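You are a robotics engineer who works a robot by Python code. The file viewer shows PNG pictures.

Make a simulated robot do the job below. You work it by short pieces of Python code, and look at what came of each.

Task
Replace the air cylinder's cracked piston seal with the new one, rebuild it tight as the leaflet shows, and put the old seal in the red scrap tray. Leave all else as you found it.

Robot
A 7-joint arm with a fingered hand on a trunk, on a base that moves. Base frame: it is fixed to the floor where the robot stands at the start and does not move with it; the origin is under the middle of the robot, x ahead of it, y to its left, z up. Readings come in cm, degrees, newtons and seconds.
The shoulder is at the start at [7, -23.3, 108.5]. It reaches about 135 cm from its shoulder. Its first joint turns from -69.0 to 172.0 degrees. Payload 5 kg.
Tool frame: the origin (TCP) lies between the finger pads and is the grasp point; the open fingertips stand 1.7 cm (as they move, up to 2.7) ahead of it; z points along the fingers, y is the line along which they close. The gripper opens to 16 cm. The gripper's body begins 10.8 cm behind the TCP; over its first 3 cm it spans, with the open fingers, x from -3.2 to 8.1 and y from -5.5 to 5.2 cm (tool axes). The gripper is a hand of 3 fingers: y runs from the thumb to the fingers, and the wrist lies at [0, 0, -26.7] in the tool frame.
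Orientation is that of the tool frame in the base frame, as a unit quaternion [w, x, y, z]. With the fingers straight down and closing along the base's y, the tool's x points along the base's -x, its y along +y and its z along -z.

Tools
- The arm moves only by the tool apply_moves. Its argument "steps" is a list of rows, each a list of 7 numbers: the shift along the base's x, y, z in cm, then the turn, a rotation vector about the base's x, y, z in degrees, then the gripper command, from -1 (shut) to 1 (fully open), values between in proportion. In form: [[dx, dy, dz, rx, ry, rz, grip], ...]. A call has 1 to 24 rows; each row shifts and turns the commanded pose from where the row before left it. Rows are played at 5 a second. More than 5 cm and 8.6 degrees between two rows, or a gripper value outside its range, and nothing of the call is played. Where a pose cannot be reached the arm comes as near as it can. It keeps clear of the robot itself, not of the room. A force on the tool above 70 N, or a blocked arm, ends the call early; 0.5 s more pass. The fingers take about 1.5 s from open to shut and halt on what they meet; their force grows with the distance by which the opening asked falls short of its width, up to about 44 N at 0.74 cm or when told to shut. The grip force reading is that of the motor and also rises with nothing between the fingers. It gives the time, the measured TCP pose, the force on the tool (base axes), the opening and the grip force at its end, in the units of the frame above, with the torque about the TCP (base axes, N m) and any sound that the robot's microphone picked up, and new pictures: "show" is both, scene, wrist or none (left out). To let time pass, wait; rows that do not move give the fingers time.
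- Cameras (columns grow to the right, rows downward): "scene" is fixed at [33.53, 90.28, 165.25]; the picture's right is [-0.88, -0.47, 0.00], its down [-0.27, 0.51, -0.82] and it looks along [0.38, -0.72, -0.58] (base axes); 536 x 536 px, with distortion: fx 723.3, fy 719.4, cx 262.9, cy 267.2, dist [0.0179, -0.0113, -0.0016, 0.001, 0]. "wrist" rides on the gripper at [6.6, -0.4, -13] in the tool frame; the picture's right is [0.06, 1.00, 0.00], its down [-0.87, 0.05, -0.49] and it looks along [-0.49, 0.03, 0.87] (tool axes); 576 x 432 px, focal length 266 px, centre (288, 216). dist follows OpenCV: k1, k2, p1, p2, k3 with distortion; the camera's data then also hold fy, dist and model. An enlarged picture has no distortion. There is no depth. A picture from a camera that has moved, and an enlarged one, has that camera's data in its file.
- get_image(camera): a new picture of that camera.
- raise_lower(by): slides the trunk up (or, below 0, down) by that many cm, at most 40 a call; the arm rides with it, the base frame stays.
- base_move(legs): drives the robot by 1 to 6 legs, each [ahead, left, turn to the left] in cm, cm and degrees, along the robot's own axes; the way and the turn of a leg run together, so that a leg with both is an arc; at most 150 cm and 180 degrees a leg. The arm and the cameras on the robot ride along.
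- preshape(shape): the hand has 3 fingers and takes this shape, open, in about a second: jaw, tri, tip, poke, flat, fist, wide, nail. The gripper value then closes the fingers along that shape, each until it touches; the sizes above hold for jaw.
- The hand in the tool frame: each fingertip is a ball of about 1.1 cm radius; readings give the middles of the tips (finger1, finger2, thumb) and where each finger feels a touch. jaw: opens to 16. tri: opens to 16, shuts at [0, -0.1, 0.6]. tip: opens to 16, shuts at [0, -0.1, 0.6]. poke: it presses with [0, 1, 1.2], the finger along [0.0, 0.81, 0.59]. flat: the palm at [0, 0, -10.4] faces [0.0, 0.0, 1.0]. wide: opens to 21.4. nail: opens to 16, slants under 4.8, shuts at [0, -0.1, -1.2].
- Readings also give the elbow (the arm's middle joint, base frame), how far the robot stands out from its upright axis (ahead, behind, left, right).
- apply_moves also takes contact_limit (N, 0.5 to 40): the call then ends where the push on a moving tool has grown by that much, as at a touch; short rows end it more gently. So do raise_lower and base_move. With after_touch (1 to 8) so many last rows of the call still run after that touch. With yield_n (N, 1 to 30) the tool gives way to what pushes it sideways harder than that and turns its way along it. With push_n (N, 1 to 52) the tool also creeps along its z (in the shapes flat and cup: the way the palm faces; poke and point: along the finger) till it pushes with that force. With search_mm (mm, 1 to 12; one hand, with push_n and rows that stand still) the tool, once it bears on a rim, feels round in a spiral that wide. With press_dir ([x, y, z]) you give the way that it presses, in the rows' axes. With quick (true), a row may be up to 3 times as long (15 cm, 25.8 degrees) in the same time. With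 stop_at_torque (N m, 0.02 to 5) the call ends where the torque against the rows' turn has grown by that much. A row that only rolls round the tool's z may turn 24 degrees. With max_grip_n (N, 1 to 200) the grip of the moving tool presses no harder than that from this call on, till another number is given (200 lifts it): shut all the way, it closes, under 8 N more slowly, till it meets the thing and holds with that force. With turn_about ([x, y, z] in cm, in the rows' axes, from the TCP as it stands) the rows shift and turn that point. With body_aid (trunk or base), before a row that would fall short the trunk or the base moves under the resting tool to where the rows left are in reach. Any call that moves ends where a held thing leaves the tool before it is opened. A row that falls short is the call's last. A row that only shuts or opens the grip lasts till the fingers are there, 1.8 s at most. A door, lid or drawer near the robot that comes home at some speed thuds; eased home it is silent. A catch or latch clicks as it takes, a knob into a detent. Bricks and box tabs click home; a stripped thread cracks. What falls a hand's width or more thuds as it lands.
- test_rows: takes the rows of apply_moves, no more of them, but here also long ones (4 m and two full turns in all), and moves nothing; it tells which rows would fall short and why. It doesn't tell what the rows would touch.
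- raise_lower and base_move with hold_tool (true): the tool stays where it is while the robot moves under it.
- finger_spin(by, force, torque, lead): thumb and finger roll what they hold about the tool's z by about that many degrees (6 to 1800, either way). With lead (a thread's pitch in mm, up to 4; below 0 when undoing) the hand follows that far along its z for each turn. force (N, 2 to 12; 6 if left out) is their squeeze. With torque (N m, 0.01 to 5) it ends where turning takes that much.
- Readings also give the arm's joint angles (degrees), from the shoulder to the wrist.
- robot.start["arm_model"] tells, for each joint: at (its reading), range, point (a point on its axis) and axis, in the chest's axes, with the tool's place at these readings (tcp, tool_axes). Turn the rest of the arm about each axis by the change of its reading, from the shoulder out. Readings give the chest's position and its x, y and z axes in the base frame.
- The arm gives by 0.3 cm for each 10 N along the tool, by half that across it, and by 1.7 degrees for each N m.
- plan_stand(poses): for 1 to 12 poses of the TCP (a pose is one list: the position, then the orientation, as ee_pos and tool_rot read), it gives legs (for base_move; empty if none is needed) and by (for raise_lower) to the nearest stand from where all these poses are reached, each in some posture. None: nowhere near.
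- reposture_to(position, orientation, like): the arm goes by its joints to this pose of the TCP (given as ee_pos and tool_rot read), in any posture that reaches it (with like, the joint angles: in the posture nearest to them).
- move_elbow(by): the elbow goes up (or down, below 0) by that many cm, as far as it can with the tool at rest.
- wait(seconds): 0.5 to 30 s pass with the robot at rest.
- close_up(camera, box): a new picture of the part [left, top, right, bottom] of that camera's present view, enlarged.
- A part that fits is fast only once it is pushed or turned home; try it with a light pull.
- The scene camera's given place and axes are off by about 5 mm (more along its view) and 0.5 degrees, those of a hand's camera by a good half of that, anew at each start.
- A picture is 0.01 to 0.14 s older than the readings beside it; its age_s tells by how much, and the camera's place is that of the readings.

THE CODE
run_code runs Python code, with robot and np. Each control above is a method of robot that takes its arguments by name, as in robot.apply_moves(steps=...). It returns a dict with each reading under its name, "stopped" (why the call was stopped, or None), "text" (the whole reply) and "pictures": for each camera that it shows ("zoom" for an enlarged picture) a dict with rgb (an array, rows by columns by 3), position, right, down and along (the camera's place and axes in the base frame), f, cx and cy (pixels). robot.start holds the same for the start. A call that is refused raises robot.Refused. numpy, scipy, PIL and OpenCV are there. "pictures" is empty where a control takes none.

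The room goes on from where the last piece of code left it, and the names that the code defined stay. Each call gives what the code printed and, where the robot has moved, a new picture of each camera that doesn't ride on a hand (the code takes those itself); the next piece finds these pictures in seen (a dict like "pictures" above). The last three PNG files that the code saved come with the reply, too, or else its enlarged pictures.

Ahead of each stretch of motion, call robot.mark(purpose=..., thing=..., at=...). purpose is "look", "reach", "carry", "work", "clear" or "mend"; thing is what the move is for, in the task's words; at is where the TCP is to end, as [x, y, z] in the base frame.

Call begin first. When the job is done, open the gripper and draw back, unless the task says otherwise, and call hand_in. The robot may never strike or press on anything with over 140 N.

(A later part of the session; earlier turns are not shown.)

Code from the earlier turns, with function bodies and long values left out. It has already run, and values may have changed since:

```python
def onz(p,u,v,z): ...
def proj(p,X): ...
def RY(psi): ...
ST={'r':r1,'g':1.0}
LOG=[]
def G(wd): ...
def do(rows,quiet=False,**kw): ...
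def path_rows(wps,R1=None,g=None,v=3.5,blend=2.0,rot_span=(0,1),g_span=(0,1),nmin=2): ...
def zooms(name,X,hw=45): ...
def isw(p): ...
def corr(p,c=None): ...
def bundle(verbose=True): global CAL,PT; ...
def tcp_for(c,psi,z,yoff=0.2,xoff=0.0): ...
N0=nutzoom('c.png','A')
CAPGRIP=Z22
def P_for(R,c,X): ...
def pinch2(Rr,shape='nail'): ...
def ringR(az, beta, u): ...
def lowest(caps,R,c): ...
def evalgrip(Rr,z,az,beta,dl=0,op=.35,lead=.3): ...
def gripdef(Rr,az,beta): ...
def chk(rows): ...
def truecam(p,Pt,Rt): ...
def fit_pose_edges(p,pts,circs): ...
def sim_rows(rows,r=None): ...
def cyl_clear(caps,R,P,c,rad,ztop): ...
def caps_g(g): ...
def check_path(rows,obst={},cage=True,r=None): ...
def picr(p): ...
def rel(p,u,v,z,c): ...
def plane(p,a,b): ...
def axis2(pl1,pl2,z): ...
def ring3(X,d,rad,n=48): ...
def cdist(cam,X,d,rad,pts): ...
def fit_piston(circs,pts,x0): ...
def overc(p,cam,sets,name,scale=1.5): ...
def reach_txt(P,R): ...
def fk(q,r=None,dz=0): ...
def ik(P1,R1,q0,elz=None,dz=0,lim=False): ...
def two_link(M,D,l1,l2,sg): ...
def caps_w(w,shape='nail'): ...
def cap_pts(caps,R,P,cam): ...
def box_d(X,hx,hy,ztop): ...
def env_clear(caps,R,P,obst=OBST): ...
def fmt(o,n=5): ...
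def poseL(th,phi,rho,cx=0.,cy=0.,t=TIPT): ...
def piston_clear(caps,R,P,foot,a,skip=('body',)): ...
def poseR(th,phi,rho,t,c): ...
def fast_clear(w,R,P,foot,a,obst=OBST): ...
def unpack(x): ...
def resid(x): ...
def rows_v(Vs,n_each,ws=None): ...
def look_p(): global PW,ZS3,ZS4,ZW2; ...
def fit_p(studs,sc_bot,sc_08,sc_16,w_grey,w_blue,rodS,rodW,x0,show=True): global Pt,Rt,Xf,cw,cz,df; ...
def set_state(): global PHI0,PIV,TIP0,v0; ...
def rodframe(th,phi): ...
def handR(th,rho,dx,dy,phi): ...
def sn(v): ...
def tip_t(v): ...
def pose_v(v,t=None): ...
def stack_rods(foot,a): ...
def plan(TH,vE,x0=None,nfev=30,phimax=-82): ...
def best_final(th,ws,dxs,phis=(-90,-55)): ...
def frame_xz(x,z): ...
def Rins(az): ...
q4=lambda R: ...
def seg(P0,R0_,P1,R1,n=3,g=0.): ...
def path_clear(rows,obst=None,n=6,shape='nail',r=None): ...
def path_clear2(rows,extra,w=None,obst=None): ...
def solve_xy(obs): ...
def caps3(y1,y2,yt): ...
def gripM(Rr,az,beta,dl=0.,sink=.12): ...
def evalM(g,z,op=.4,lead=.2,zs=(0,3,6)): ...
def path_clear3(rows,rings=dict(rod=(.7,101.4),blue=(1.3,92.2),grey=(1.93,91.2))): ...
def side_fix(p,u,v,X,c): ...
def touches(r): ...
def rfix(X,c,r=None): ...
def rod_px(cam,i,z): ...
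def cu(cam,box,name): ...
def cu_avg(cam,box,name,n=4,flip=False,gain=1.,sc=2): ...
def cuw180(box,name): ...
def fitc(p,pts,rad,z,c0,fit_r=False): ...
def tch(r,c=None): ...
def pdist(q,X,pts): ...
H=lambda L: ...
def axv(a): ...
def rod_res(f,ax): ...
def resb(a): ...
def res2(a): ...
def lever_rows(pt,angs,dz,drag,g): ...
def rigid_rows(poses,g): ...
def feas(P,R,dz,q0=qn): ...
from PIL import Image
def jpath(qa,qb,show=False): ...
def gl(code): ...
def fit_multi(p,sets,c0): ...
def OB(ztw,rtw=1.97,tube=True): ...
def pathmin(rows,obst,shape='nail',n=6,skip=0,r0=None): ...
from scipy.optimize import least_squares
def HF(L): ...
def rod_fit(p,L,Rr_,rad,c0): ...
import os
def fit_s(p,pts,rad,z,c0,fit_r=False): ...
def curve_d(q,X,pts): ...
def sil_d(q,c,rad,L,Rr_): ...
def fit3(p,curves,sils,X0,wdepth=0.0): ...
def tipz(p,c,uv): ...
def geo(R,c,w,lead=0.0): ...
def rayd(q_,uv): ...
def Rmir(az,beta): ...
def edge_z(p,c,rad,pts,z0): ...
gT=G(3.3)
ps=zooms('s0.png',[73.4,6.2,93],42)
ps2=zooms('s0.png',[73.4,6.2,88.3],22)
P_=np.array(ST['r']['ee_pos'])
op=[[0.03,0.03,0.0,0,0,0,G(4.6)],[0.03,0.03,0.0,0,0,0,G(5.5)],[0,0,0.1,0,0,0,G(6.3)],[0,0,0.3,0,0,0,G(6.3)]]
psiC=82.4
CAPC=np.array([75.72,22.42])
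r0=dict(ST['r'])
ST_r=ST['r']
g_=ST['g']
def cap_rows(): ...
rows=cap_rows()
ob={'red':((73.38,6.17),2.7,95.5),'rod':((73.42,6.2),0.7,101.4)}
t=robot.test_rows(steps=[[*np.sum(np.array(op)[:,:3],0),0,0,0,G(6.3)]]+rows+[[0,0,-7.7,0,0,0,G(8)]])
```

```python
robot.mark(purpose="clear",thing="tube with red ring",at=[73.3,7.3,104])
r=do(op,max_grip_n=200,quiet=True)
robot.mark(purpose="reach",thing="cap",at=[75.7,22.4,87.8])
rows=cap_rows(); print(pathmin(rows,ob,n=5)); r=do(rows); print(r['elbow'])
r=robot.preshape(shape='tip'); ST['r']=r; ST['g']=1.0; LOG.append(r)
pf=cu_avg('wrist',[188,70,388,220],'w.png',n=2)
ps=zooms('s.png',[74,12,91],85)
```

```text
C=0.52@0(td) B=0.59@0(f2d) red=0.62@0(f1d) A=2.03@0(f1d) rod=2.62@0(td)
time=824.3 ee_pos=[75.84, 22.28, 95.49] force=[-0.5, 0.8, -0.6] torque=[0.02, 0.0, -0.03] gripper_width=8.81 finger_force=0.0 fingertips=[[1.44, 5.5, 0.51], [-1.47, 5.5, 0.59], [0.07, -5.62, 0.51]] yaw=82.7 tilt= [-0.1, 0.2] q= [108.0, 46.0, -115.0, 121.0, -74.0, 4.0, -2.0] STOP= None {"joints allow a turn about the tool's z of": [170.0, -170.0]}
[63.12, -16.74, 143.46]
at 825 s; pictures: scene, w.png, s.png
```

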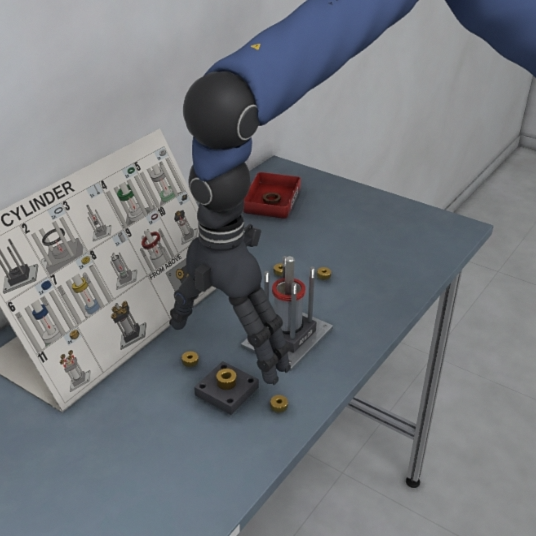

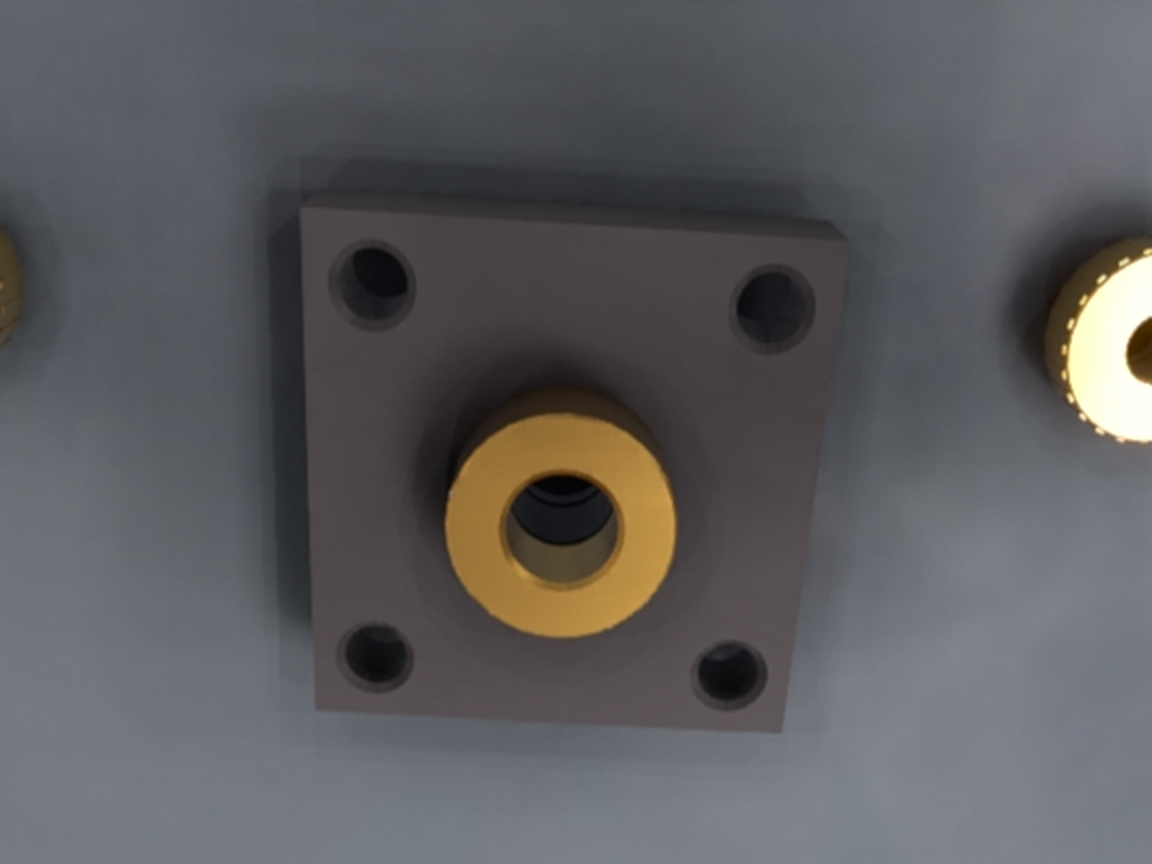

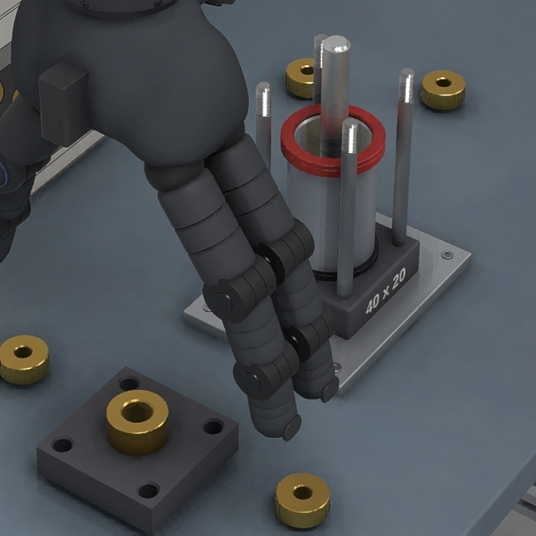

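```python
if 'r' not in pf: pf['r']=ST['r']
PTS=np.array([PT[k][:2] for k in 'ABCD']); CCp=PTS.mean(0); side=np.mean(np.linalg.norm(PTS-np.roll(PTS,1,0),axis=1)); print('stud side',side,CCp)
def sq_fit(p,pts,side,z0):
    q=corr(p) if 'r' in p else p
    X0=np.array([onz(q,u,v,z0)[:2] for u,v in pts]); c0=X0.mean(0); ang=np.arctan2(*(X0-c0).T[::-1]); k=np.round((ang-np.radians(45-7.5))/(np.pi/2))
    def f_(x):
        a=np.radians(45+x[3])+k*np.pi/2; W=np.c_[x[0]+side/2**.5*np.cos(a),x[1]+side/2**.5*np.sin(a),np.full(len(a),x[2])]
        return (np.array(proj(q,W))-np.array(pts)).ravel()
    o=least_squares(f_,[*c0,z0,-7.5]); return np.round(o.x,2),np.round(o.fun,1)
hx,res_=sq_fit(pf,H([(373,285),(773,308),(376,657),(729,676)]),side,87.5); print('holes',hx,res_)
print('corners',sq_fit(pf,H([(301,207),(849,240),(315,710),(783,733)]),7.0,87.5))
for e_ in LOG:
    if 399<e_['time']<416: print(e_['time'],e_['ee_pos'],e_['gripper_width'],e_['finger_force'],e_['fingertips'],e_.get('touch'),e_['force'])
```

```text
stud side 5.228617201259751 [73.33728938  6.15672507]
holes [75.64 22.39 87.23 -7.52] [ 0.1 -0.1 -0.   0.3 -0.3  0.3  0.2 -0.5]
corners (array([75.65, 22.37, 87.3 , -7.42]), array([-0.1,  0. ,  0.4, -0. ,  0.2,  0.4, -0.6, -0.4]))
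399.9 [73.2, 6.42, 102.41] 8.13 0.0 [[1.45, 5.12, 0.7], [-1.45, 5.05, 0.61], [-0.03, -5.37, 0.46]] None [-0.6, 0.0, -0.4]
402.2 [73.19, 5.99, 97.76] 8.13 0.1 [[1.45, 5.12, 0.7], [-1.45, 5.05, 0.61], [-0.03, -5.37, 0.46]] None [1.2, 0.1, -0.7]
403.6 [73.2, 5.99, 97.72] 6.45 11.8 [[1.48, 4.39, 0.63], [-1.57, 4.42, 0.59], [0.03, -4.4, 0.5]] [[1.52, 3.48, 0.65], [-1.5, 3.53, 0.63], [-0.06, -3.55, 0.57]] [-0.5, -0.7, -0.1]
405.4 [73.27, 6.21, 100.75] 5.91 11.4 [[1.47, 4.07, 0.65], [-1.52, 3.98, 0.59], [0.03, -4.13, 0.52]] [[1.57, 3.59, 0.74], [-1.42, 3.47, 0.56], [0.03, -3.47, 0.53]] [0.2, -0.7, -2.0]
406.5 [73.29, 6.25, 102.25] 5.96 8.0 [[1.47, 4.07, 0.61], [-1.52, 3.98, 0.59], [0.01, -4.21, 0.53]] [[1.49, 3.33, 0.66], [-1.52, 3.55, 0.59], [-0.01, -3.52, 0.54]] [0.6, 0.2, -2.2]
411.2 [75.63, 22.49, 88.55] 5.95 7.9 [[1.47, 4.07, 0.61], [-1.54, 4.05, 0.55], [0.01, -4.21, 0.53]] [[1.54, 3.49, 0.61], [-1.46, 3.46, 0.56], [-0.05, -3.46, 0.47]] [-0.6, -0.7, -2.4]
412.7 [75.76, 22.48, 87.81] 5.96 7.5 [[1.47, 4.07, 0.61], [-1.54, 4.05, 0.55], [0.01, -4.21, 0.53]] [[1.51, 3.5, 0.58], [-1.53, 3.52, 0.57], [0.0, -3.48, 0.44]] [-0.5, 0.2, -1.1]
414.0 [75.75, 22.47, 87.86] 8.11 0.1 [[1.51, 5.03, 0.63], [-1.53, 5.14, 0.57], [-0.03, -5.29, 0.45]] None [0.4, 0.3, -0.9]
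415.3 [75.68, 22.59, 93.75] 8.15 0.1 [[1.51, 5.03, 0.63], [-1.53, 5.14, 0.57], [0.0, -5.29, 0.51]] None [-0.7, -0.8, -0.1]
at 825 s; pictures: none, as the robot has not moved
```

```python
CAPC=np.array([75.65,22.38]); psiC=82.5
Pg=tcp_for(CAPC,psiC,87.45,yoff=-0.06)
robot.mark(purpose="reach",thing="cap",at=[round(x,1) for x in Pg])
rows=path_rows([Pg+[0,0,3.0],Pg],R1=RY(psiC),g=G(8.1),v=1.35,blend=1.5,g_span=(0,0.55)); print(len(rows),np.round(np.array(rows)[:,6]*8+8,1),np.round(95.5+np.cumsum(np.array(rows)[:,2]),1))
r=do(rows)
pf=cu_avg('wrist',[148,80,428,290],'w.png',n=2)
ps=zooms('s.png',[75.7,22.4,88],50)
```

```text
8 [14.9 13.2 11.1  8.8  8.1  8.1  8.1  8.1] [94.9 93.9 92.8 91.5 90.2 89.  88.  87.4]
time=827.3 ee_pos=[75.43, 22.47, 87.39] force=[0.1, -0.4, 0.1] torque=[0.02, -0.01, 0.0] gripper_width=7.4 finger_force=0.0 fingertips=[[1.48, 4.58, 0.7], [-1.48, 4.7, 0.68], [0.01, -4.95, 0.49]] yaw=82.1 tilt= [-0.0, -0.2] q= [102.0, 45.0, -118.0, 119.0, -69.0, -2.0, -3.0] STOP= None {"joints allow a turn about the tool's z of": [170.0, -170.0]}
at 827 s; pictures: scene, w.png, s.png
```

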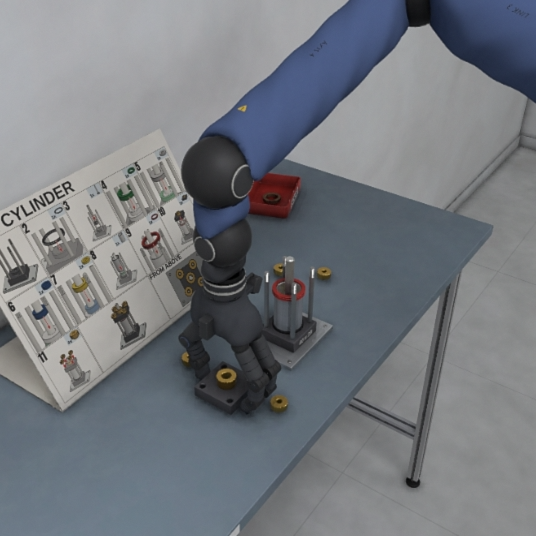

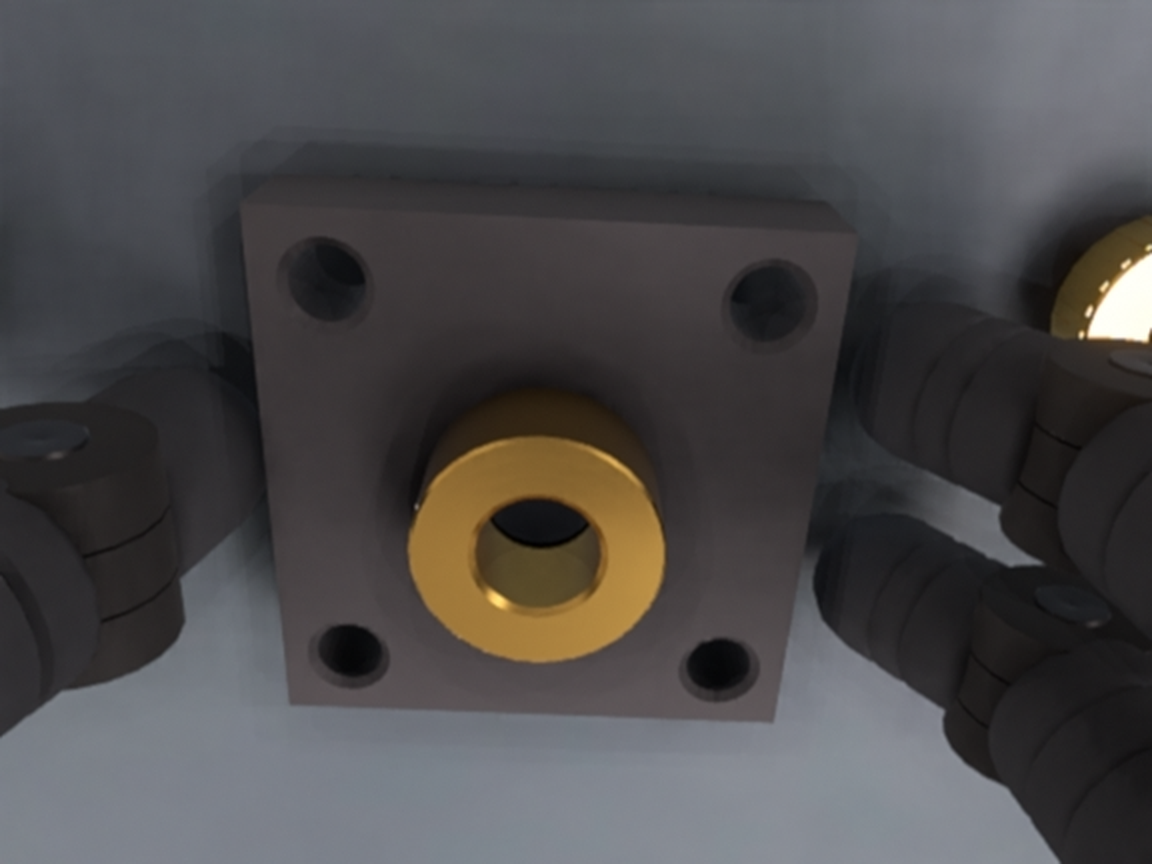

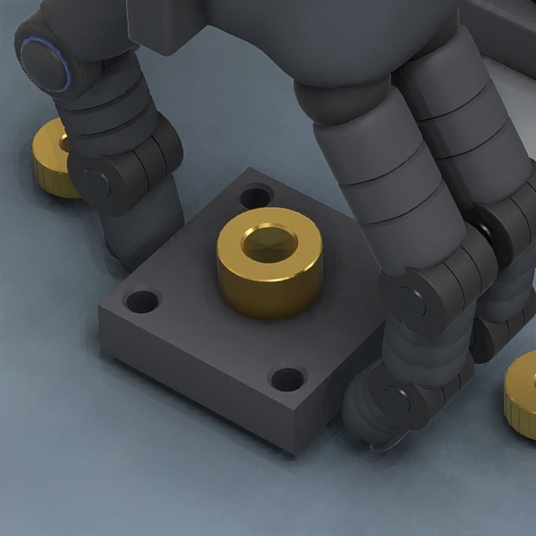

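```python
gC=G(5.2)
r=do([[0.08,-0.02,0,0,0,0,G(7.1)],[0,0,0,0,0,0,gC]],max_grip_n=7.5); CG0=r
pf=cu_avg('wrist',[148,80,428,290],'w0.png',n=2)
robot.mark(purpose="carry",thing="cap",at=[73.3,6.15,97.4])
P_=np.array(r['ee_pos']); Pov=tcp_for(CCp,psiC,104.6,yoff=-0.1)
rows=path_rows([P_+[0,0,6.0],np.array([74.9,17.0,104.5]),Pov+[0,1.5,1.0],Pov],R1=RY(psiC),g=gC,v=2.2,blend=2.2)
A=np.array(rows); print(np.round(P_+np.cumsum(A[:,:3],0),1)[5:]); assert chk(rows)
r=do(rows)
pf=cu_avg('wrist',[148,50,428,260],'w.png',n=2,gain=1.3)
ps=zooms('s.png',[73.4,6.2,100.5],45)
```

```text
time=828.7 ee_pos=[75.54, 22.49, 87.48] force=[-0.1, -0.1, -0.1] torque=[-0.02, 0.05, 0.01] gripper_width=6.61 finger_force=7.0 fingertips=[[1.48, 4.35, 0.57], [-1.46, 4.4, 0.57], [-0.01, -4.44, 0.53]] yaw=82.1 tilt= [-0.1, -0.2] q= [102.0, 45.0, -118.0, 119.0, -69.0, -2.0, -3.0] STOP= None {'touch': [[1.53, 3.45, 0.63], [-1.54, 3.55, 0.59], [0.03, -3.49, 0.51]], "joints allow a turn about the tool's z of": [170.0, -170.0]}
[[ 75.4  21.4  95.7]
 [ 75.3  20.5  97.5]
 [ 75.2  19.6  99.3]
 [ 75.1  18.6 101.2]
 [ 75.   17.7 103.1]
 [ 74.7  16.1 104.4]
 [ 74.4  14.2 104.8]
 [ 74.1  12.4 105. ]
 [ 73.8  10.7 105.2]
 [ 73.5   9.2 105.4]
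 [ 73.3   7.9 105.4]
 [ 73.2   6.8 105. ]
 [ 73.2   6.2 104.6]]
time=832.9 ee_pos=[73.3, 5.98, 104.57] force=[-0.4, -0.1, -2.6] torque=[0.02, -0.02, 0.03] gripper_width=6.6 finger_force=8.1 fingertips=[[1.48, 4.35, 0.57], [-1.5, 4.32, 0.63], [-0.01, -4.44, 0.53]] yaw=82.5 tilt= [0.2, -0.0] q= [127.0, 62.0, -125.0, 125.0, -80.0, 12.0, -16.0] STOP= None {'touch': [[1.51, 3.41, 0.54], [-1.51, 3.55, 0.61], [-0.05, -3.52, 0.49]], "joints allow a turn about the tool's z of": [190.0, -150.0]}
at 833 s; pictures: scene, w0.png, w.png, s.png
```

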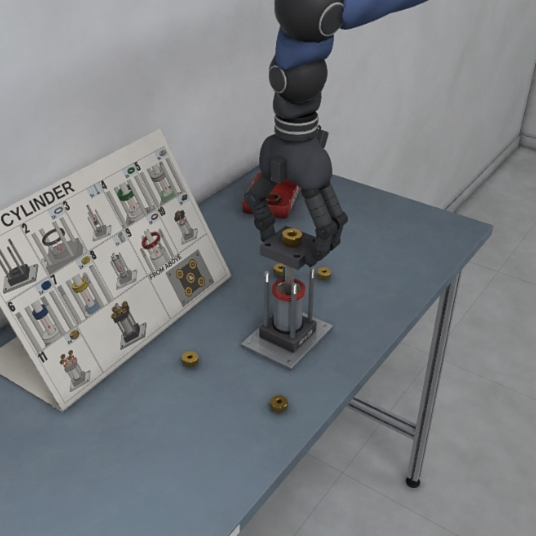

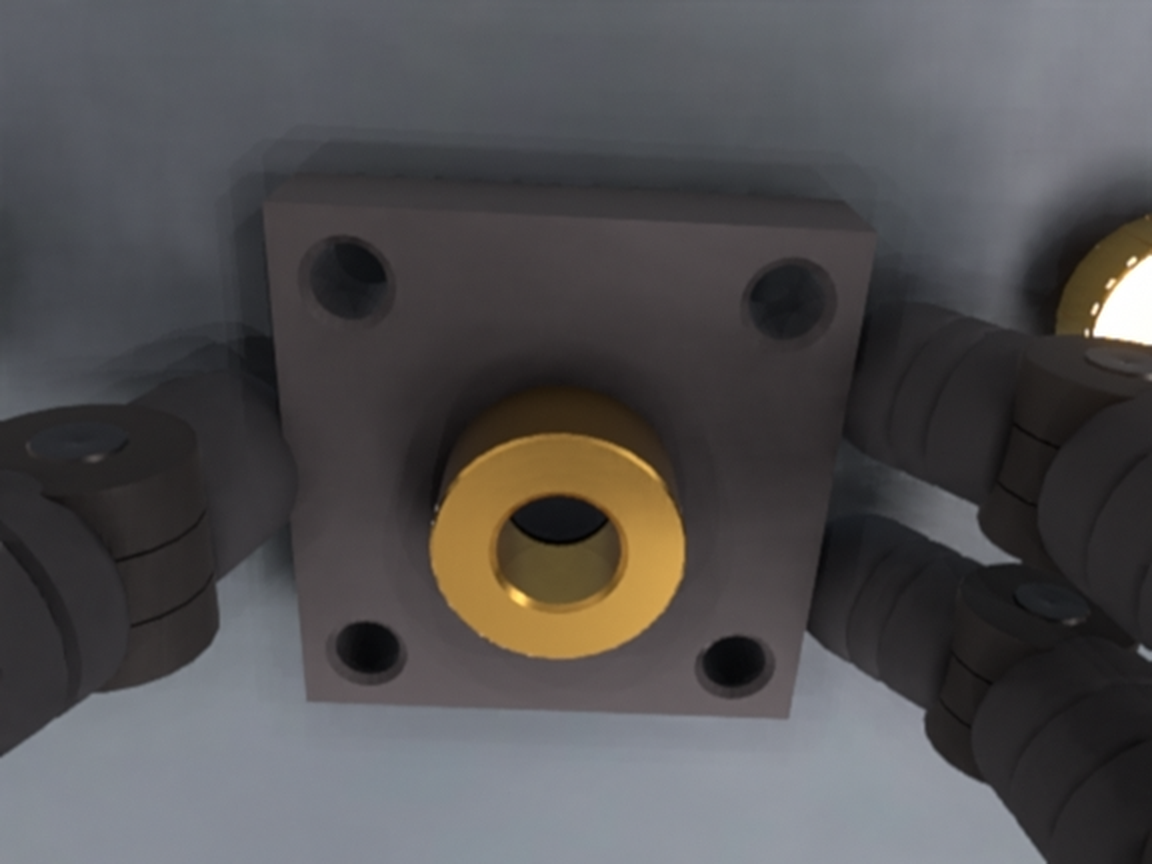

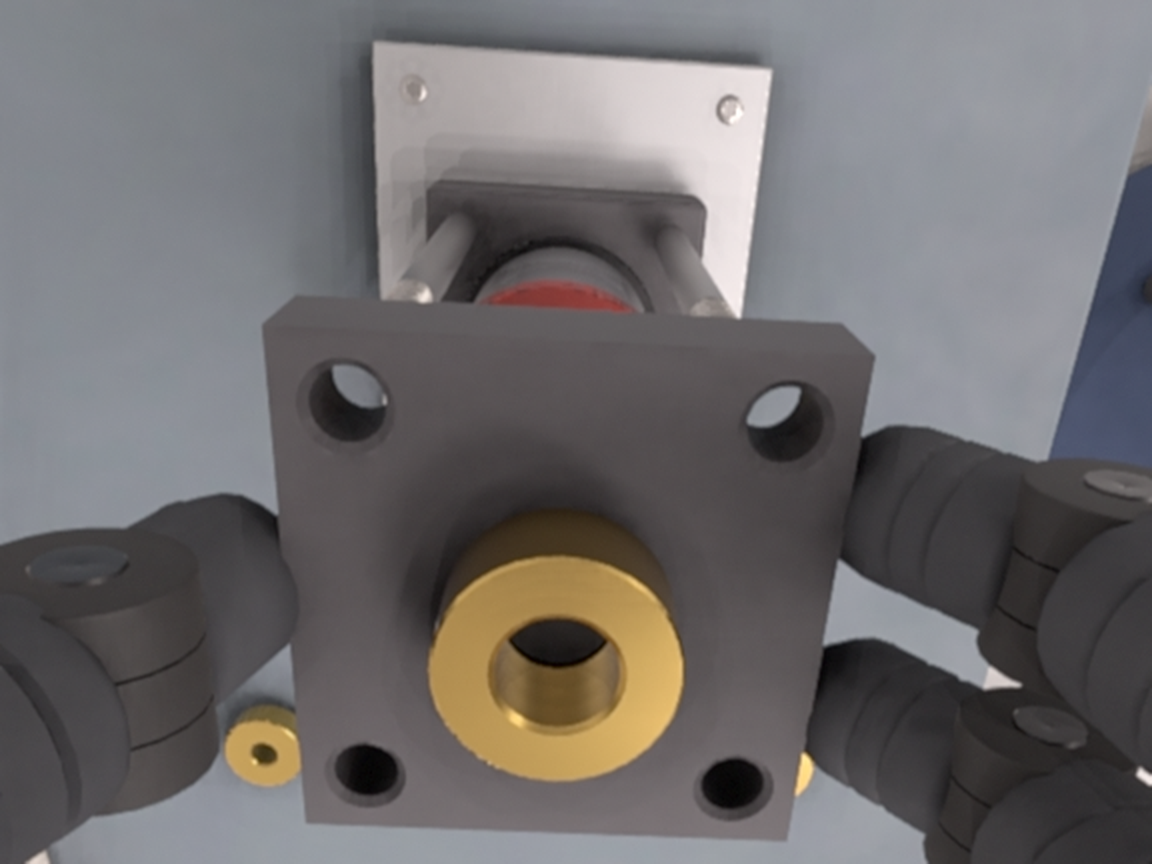

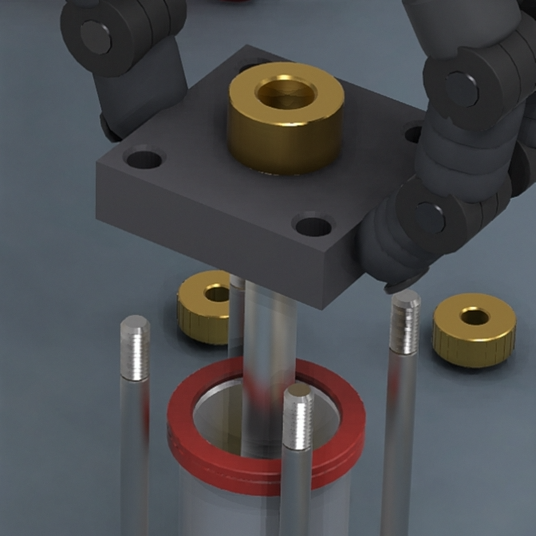

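```python
if 'r' not in pf: pf['r']=ST['r']
hx,res_=sq_fit(pf,H([(346,404),(790,425),(366,776),(733,789)]),side,104.4); print('cap holes',hx,res_)
cx_,res_=sq_fit(pf,H([(263,325),(875,356),(305,822),(787,840)]),7.0,104.4); print('cap corners',cx_,res_)
q_=corr(pf)
for nm,z,uvs in (('block corners',87.8,[(427,193),(706,207)]),('feet',87.8,[(460,228),(674,241)]),('thread start',97.2,[(410,294),(716,312)]),('plate',85.55,[(373,41),(772,69)])):
    W=np.array([onz(q_,u,v,z)[:2] for u,v in H(uvs)]); m_=W.mean(0); dd=W[0]-W[1]
    print(nm,np.round(W,2),'len %.2f yaw %.1f'%(np.linalg.norm(dd),np.degrees(np.arctan2(dd[1],dd[0]))),'centre if square',np.round(m_+np.array([-dd[1],dd[0]])/2,2))
print('red ring',fit_s(q_,H([(556,282),(500,295),(615,297)]),2.69,95.3,CCp))
# scene
hs=sq_fit(ps,[(142,157),(313,224),(422,132),(257,67)],side,hx[2]); print('scene cap holes',hs)
ss=sq_fit(ps,[(135,322),(299,389),(406,297)],side,99.3) ; print('scene studs',ss)
for z in (99.0,99.3): print(z,[np.round(onz(ps,u,v,z)[:2],2) for u,v in [(135,322),(299,389),(406,297)]], np.round(0.5*(onz(ps,135,322,z)+onz(ps,406,297,z))[:2],2))
```

```text
cap holes [ 73.16   5.91 104.46  -7.4 ] [-0.3  0.2 -0.   0.6 -0.6 -0.7  1.  -0.3]
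cap corners [ 73.17   5.95 104.41  -7.4 ] [-0.2 -0.2  0.2  0.1  0.5  0.3 -0.6 -0.1]
block corners [[76.18  2.31]
 [69.33  3.16]] len 6.90 yaw -7.1 centre if square [73.18  6.16]
feet [[75.47  3.17]
 [70.15  3.89]] len 5.37 yaw -7.7 centre if square [73.17  6.19]
thread start [[75.56  3.05]
 [70.23  3.77]] len 5.38 yaw -7.7 centre if square [73.25  6.07]
plate [[77.29 -1.03]
 [67.36  0.34]] len 10.02 yaw -7.9 centre if square [73.01  4.62]
red ring (array([73.262,  6.061]), array([ 0.01, -0.01, -0.01]))
scene cap holes (array([ 72.99,   6.4 , 104.8 ,  -7.73]), array([ 0.2, -0.2, -0.9, -0.6,  1.4, -0.8, -0.7,  1.6]))
scene studs (array([73.66,  5.46, 98.77, -7.75]), array([ 0.5,  0. , -0.5,  0.8,  0. , -0.8]))
99.0 [array([76.47,  8.  ]), array([71.29,  8.66]), array([70.57,  3.57])] [73.52  5.78]
99.3 [array([76.27,  8.37]), array([71.12,  9.03]), array([70.41,  3.96])] [73.34  6.16]
at 833 s; pictures: none, as the robot has not moved
```

```python
robot.mark(purpose="carry",thing="cap",at=[73.35,6.15,97.3])
rows=[[0.1,0.14,-0.3,0,0,0,gC]]+[[0,0,-0.3,0,0,0,gC]]*3+[[0,0,-1.9,0,0,0,gC]]+[[0,0,-0.3,0,0,0,gC]]*3+[[0,0,-0.9,0,0,0,gC]]
r=do(rows,contact_limit=4.0)
pf=cu_avg('wrist',[148,50,428,260],'w.png',n=2,gain=1.3)
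ps=zooms('s.png',[73.4,6.2,98.5],40)
```

```text
time=835.8 ee_pos=[73.41, 6.2, 99.69] force=[-0.2, -2.7, -2.0] torque=[-0.01, 0.0, -0.03] gripper_width=6.6 finger_force=7.6 fingertips=[[1.48, 4.35, 0.57], [-1.5, 4.32, 0.63], [-0.01, -4.44, 0.53]] yaw=82.5 tilt= [0.1, -0.1] q= [123.0, 62.0, -127.0, 125.0, -76.0, 8.0, -16.0] STOP= None {'touch': [[1.49, 3.36, 0.51], [-1.42, 3.48, 0.6], [-0.01, -3.44, 0.49]], "joints allow a turn about the tool's z of": [190.0, -150.0]}
at 836 s; pictures: scene, w.png, s.png
```

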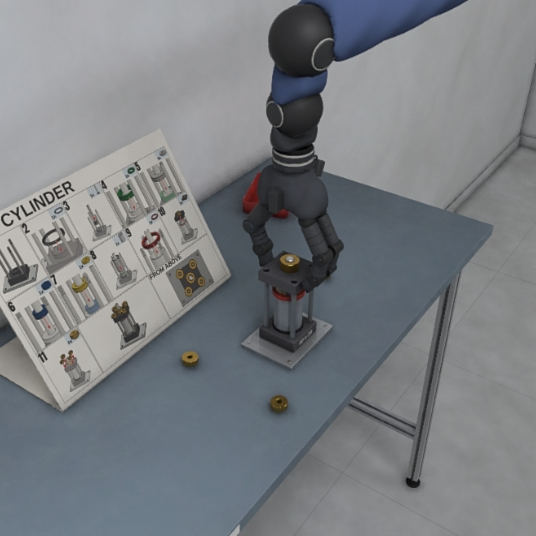

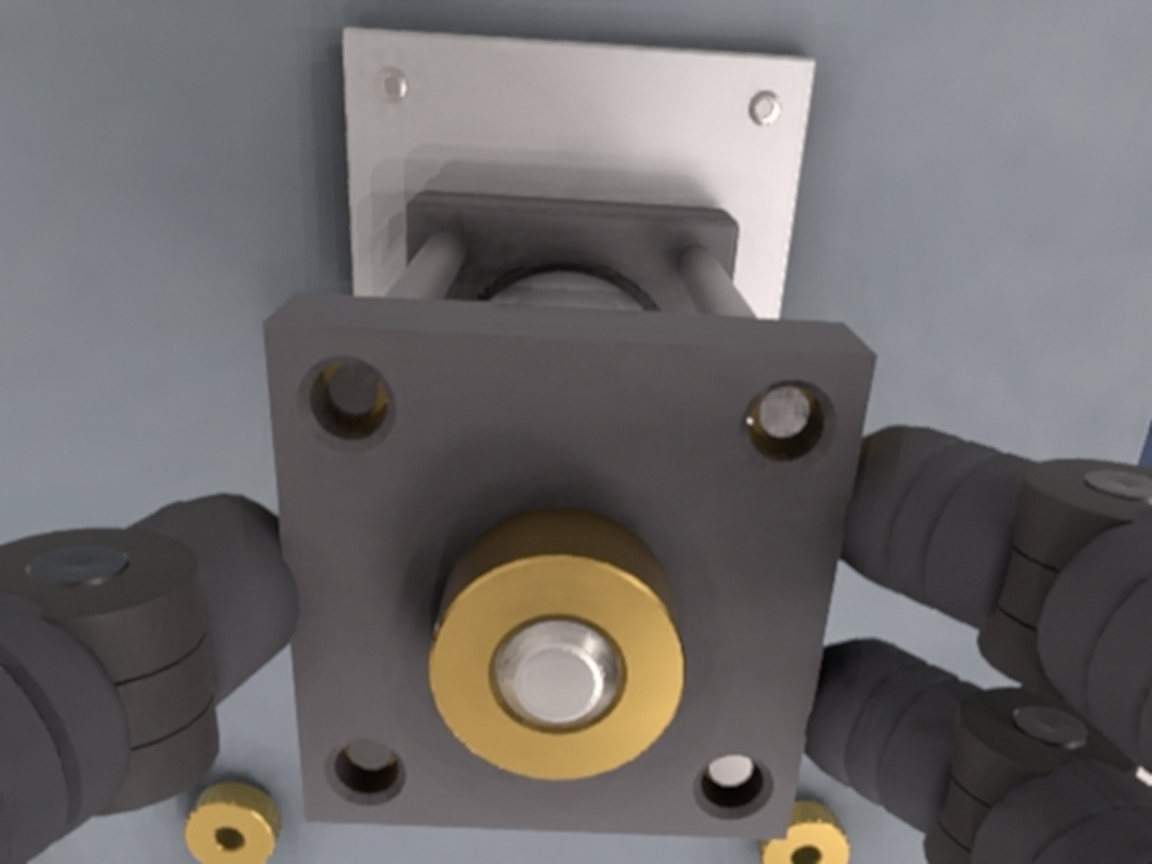

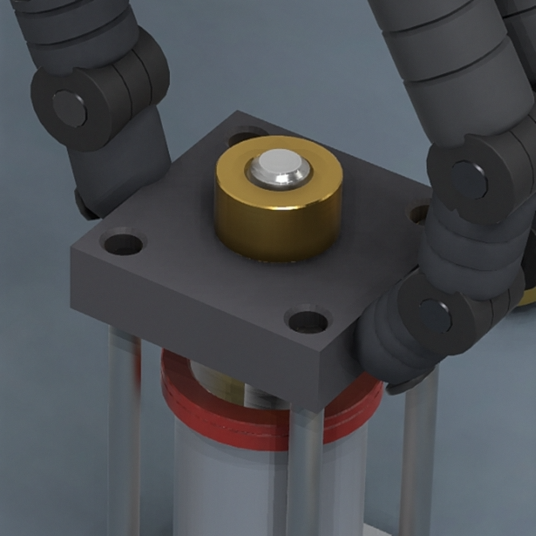

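```python
rows=[[0,-0.07,-0.6,0,0,0,gC],[0,0,-0.7,0,0,0,gC]]+[[0,0,-0.25,0,0,0,gC]]*6
r=do(rows,contact_limit=5.0)
pf=cu_avg('wrist',[148,50,428,260],'w.png',n=2,gain=1.3)
ps=zooms('s0.png',[73.4,6.2,97],36); os.remove('s0.png')
Image.fromarray(np.clip(ps['rgb']*1.4,0,255).astype(np.uint8)).resize((1072,1072),Image.LANCZOS).save('s.png')
```

```text
time=838.0 ee_pos=[73.29, 6.05, 97.62] force=[-0.6, 1.6, -0.1] torque=[0.0, 0.0, -0.02] gripper_width=6.52 finger_force=7.8 fingertips=[[1.48, 4.35, 0.57], [-1.5, 4.32, 0.63], [0.03, -4.4, 0.37]] yaw=82.5 tilt= [0.1, -0.1] q= [121.0, 62.0, -127.0, 124.0, -74.0, 6.0, -16.0] STOP= stopped in row 8: the force on the tool changed by as much as was asked; the commanded pose now lies on the row's line, as far along as the tool got {'touch': [[1.46, 3.38, 0.6], [-1.53, 3.32, 0.54], [0.07, -3.61, 0.43]], "joints allow a turn about the tool's z of": [190.0, -150.0], 'stopped in row 8': "the force on the tool changed by as much as was asked; the commanded pose now lies on the row's line, as far along as the tool got"}
at 838 s; pictures: scene, w.png, s.png
```

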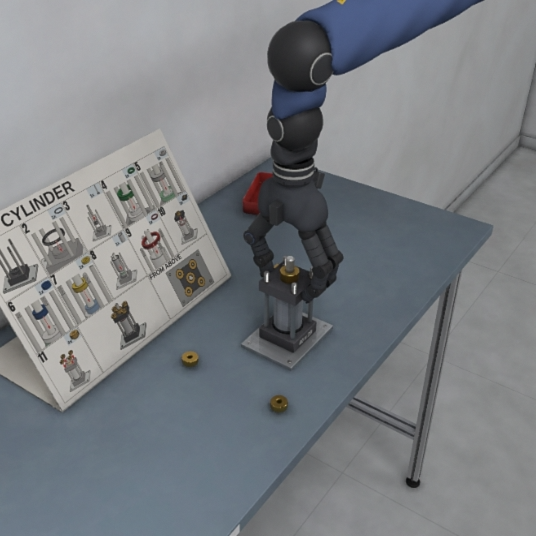

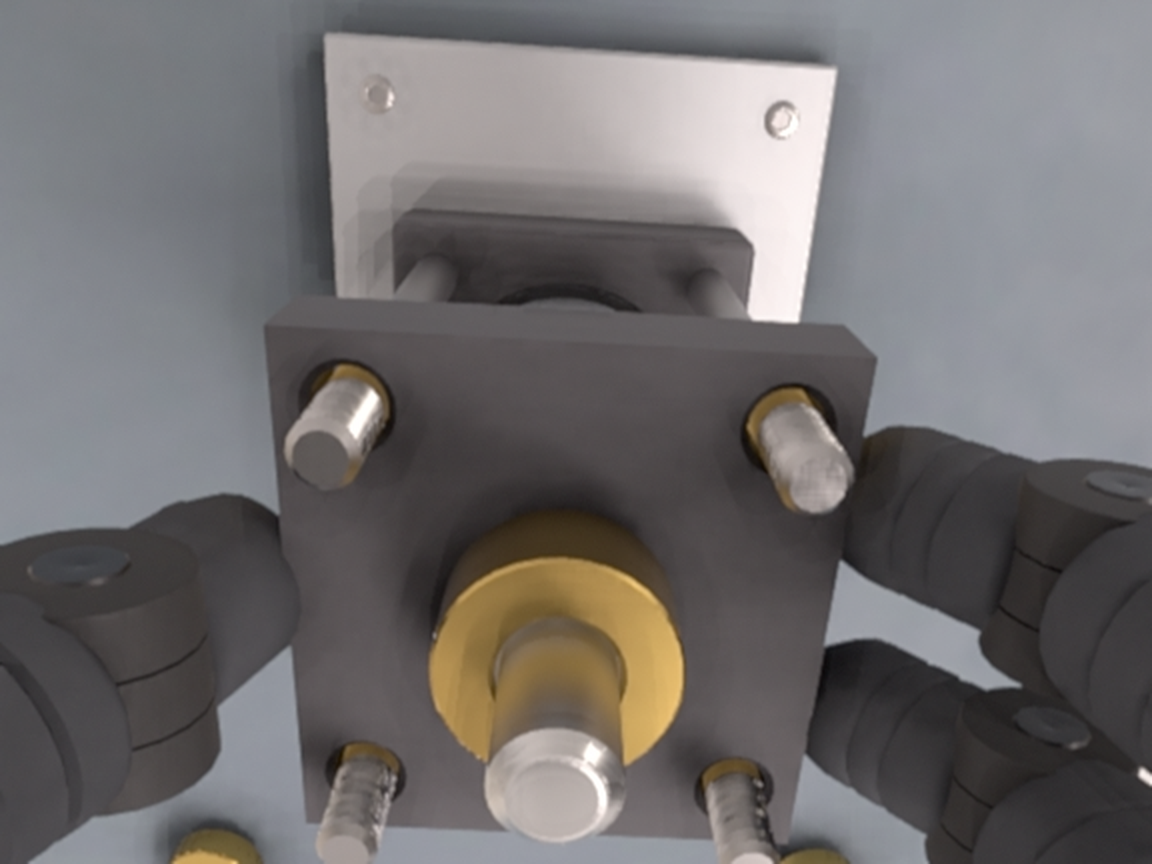

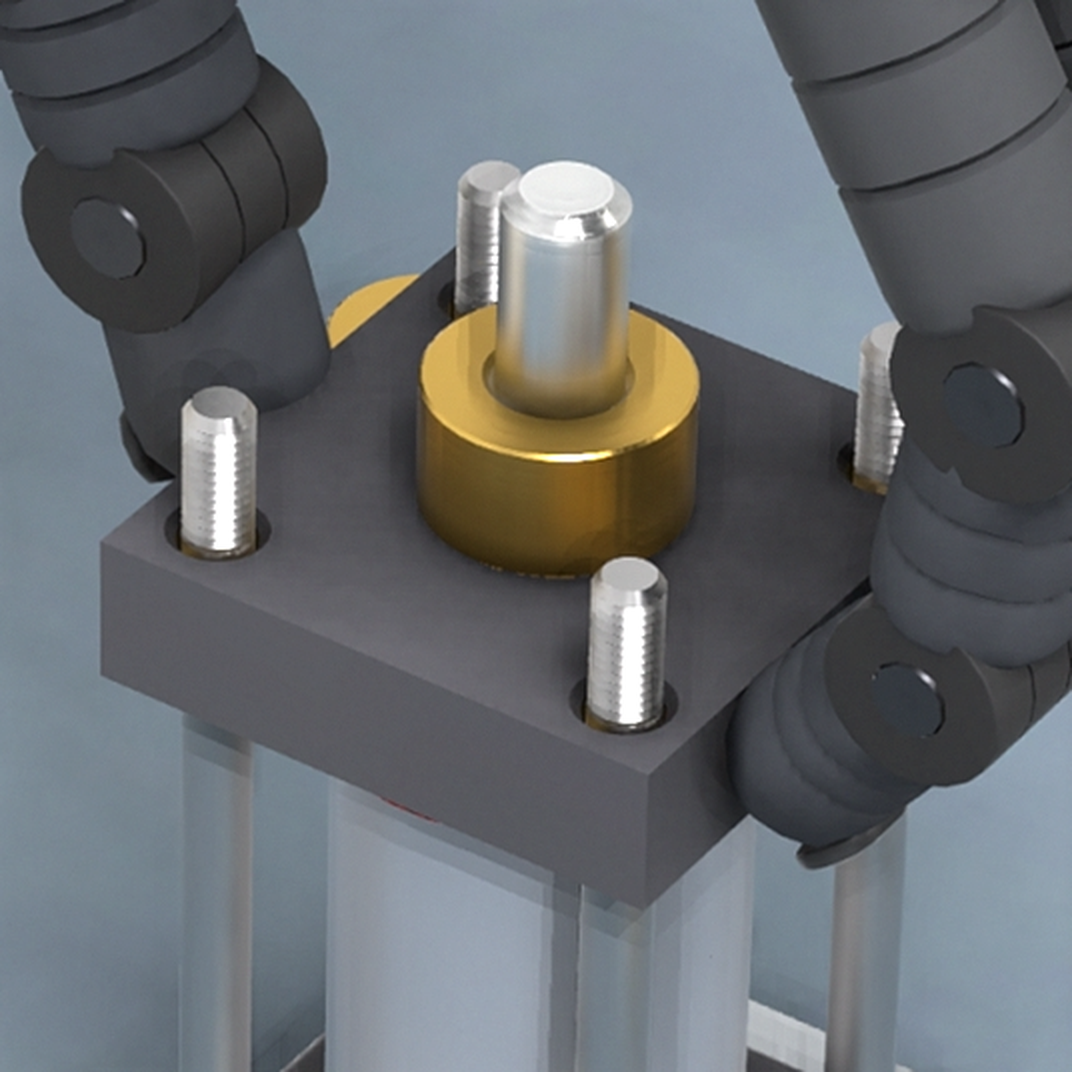

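```python
print(type(CAPGRIP),list(CAPGRIP.keys()) if isinstance(CAPGRIP,dict) else '')
if 'r' not in pf: pf['r']=ST['r']
hx,res_=sq_fit(pf,H([(265,326),(876,358),(305,823),(790,841)]),7.0,97.5); print('cap top',hx,res_)
sx,res_=sq_fit(pf,H([(321,459),(819,484),(347,846)]),side,99.1); print('stud tops',sx,res_)
pg=CAPGRIP if 'rgb' in CAPGRIP else [v for v in CAPGRIP.values() if isinstance(v,dict) and 'rgb' in v][0]
print(pg['f'],pg['cx'],pg['cy'],pg['rgb'].shape)
Image.fromarray(np.clip(pg['rgb']*1.3,0,255).astype(np.uint8)).resize((1152,864),Image.LANCZOS).save('w.png')
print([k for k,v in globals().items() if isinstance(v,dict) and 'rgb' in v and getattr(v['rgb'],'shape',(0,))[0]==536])
```

```text
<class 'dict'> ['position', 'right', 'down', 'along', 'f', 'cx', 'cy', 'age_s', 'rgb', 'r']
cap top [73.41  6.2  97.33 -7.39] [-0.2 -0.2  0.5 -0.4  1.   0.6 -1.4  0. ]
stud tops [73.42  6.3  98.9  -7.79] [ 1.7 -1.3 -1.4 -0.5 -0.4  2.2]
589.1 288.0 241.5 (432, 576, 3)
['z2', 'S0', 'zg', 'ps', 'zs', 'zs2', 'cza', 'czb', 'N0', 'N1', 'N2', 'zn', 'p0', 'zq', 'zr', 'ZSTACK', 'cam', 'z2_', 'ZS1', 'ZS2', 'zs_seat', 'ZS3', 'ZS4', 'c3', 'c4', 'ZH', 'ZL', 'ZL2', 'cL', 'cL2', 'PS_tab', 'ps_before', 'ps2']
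at 838 s; pictures: w.png
```

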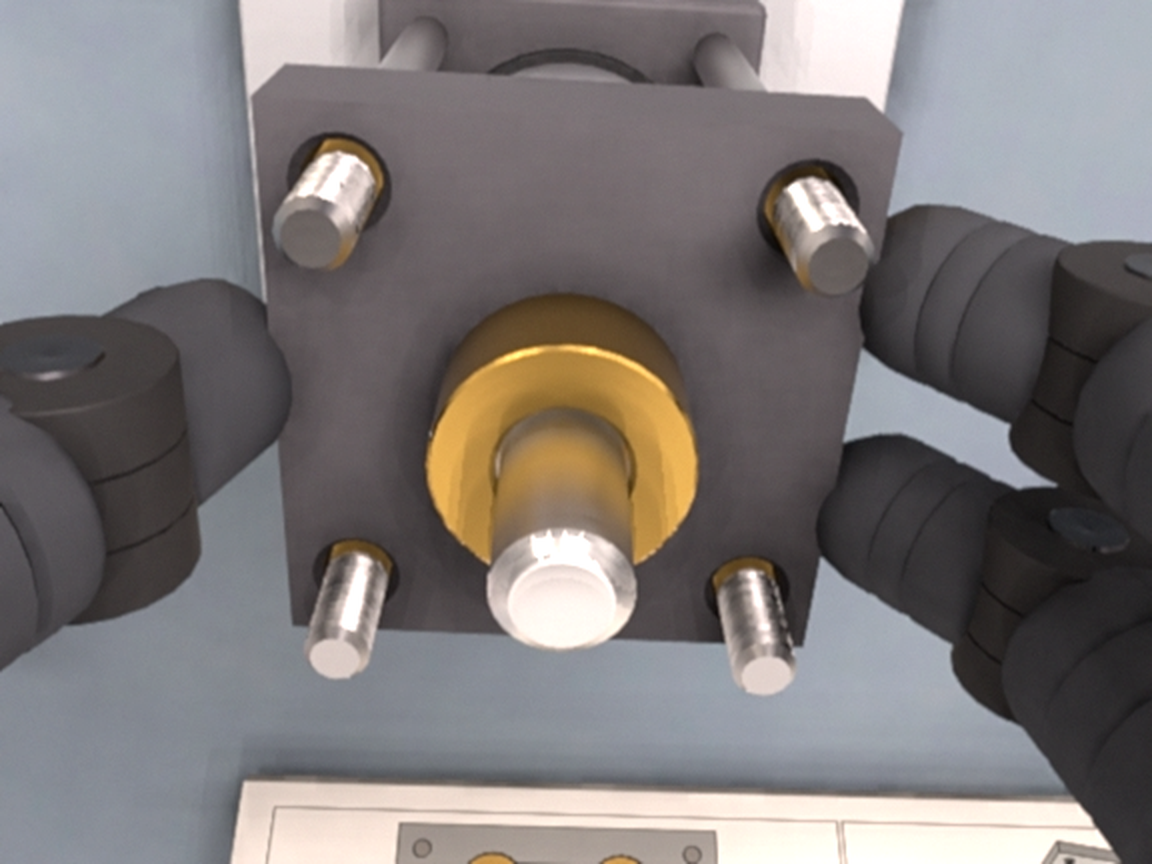

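```python
def joint(p,corners,studs,tip):
    q=corr(p); cx_,_=sq_fit(p,corners,7.0,97.4)
    out=[]
    W=np.array([[cx_[0]+side/2**.5*np.cos(a),cx_[1]+side/2**.5*np.sin(a)] for a in np.radians(45+cx_[3]+90*np.arange(4))])
    for uv in list(studs)+[tip]:
        X=onz(q,*uv,99.0 if uv is not tip else 101.3); w=min(list(W)+[cx_[:2]],key=lambda w:np.linalg.norm(w-X[:2]))
        o=least_squares(lambda z:np.array(proj(q,[*w,z[0]]))[0]-np.array(uv),[99.0]); out.append(round(o.x[0]-cx_[2],2))
    return cx_,out
print('before',joint(pg,H([(252,96),(902,132),(292,624),(803,646)]),H([(311,238),(837,264),(335,657),(765,675)]),H([(562,603)])[0]))
print('now   ',joint(pf,H([(265,326),(876,358),(305,823),(790,841)]),H([(321,459),(819,484),(347,846)]),H([(557,794)])[0]))
```

```text
before (array([73.21,  6.1 , 97.42, -7.68]), [np.float64(1.89), np.float64(1.78), np.float64(1.74), np.float64(1.77), np.float64(4.1)])
now    (array([73.41,  6.2 , 97.33, -7.39]), [np.float64(1.83), np.float64(1.88), np.float64(1.58), np.float64(3.95)])
at 838 s; pictures: none, as the robot has not moved
```

```python
import cv2
def rewarp(old,new):
    # same fixed camera: map by intrinsics and (slightly different) axes
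    Ro=np.array([old['right'],old['down'],old['along']]); Rn=np.array([new['right'],new['down'],new['along']])
    Ko=np.array([[old['f'],0,old['cx']],[0,old['f'],old['cy']],[0,0,1]]); Kn=np.array([[new['f'],0,new['cx']],[0,new['f'],new['cy']],[0,0,1]])
    Hm=Kn@Rn@np.linalg.inv(Ro)@np.linalg.inv(Ko)
    return cv2.warpPerspective(old['rgb'],Hm,new['rgb'].shape[1::-1],flags=cv2.INTER_CUBIC)
for k in ('z2','S0','zg','N0','N1','N2','zn','cza','czb'):
    v=globals()[k]; print(k,round(v['f']),np.round(proj(v,[73.3,6.1,97.4]),0),np.round(v['along'],3))
print(round(ps['f']),np.round(ps['along'],3))
a_=rewarp(N0,ps); b_=ps['rgb']
Image.fromarray(np.clip(np.hstack([a_,b_])*1.4,0,255).astype(np.uint8)).resize((1608,804),Image.LANCZOS).save('s.png')
```

```text
z2 2854 [[267. 157.]] [ 0.383 -0.723 -0.575]
S0 723 [[290. 280.]] [ 0.383 -0.723 -0.575]
zg 4286 [[-314.  426.]] [ 0.383 -0.723 -0.575]
N0 8762 [[ -3. 433.]] [ 0.383 -0.723 -0.575]
N1 8762 [[ -3. 433.]] [ 0.383 -0.723 -0.575]
N2 8762 [[ -3. 433.]] [ 0.383 -0.723 -0.575]
zn 7711 [[-194.  210.]] [ 0.383 -0.723 -0.575]
cza 4282 [[261. 239.]] [ 0.381 -0.724 -0.575]
czb 4015 [[273.   1.]] [ 0.381 -0.724 -0.575]
5352 [ 0.383 -0.723 -0.575]
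at 838 s; pictures: s.png
```

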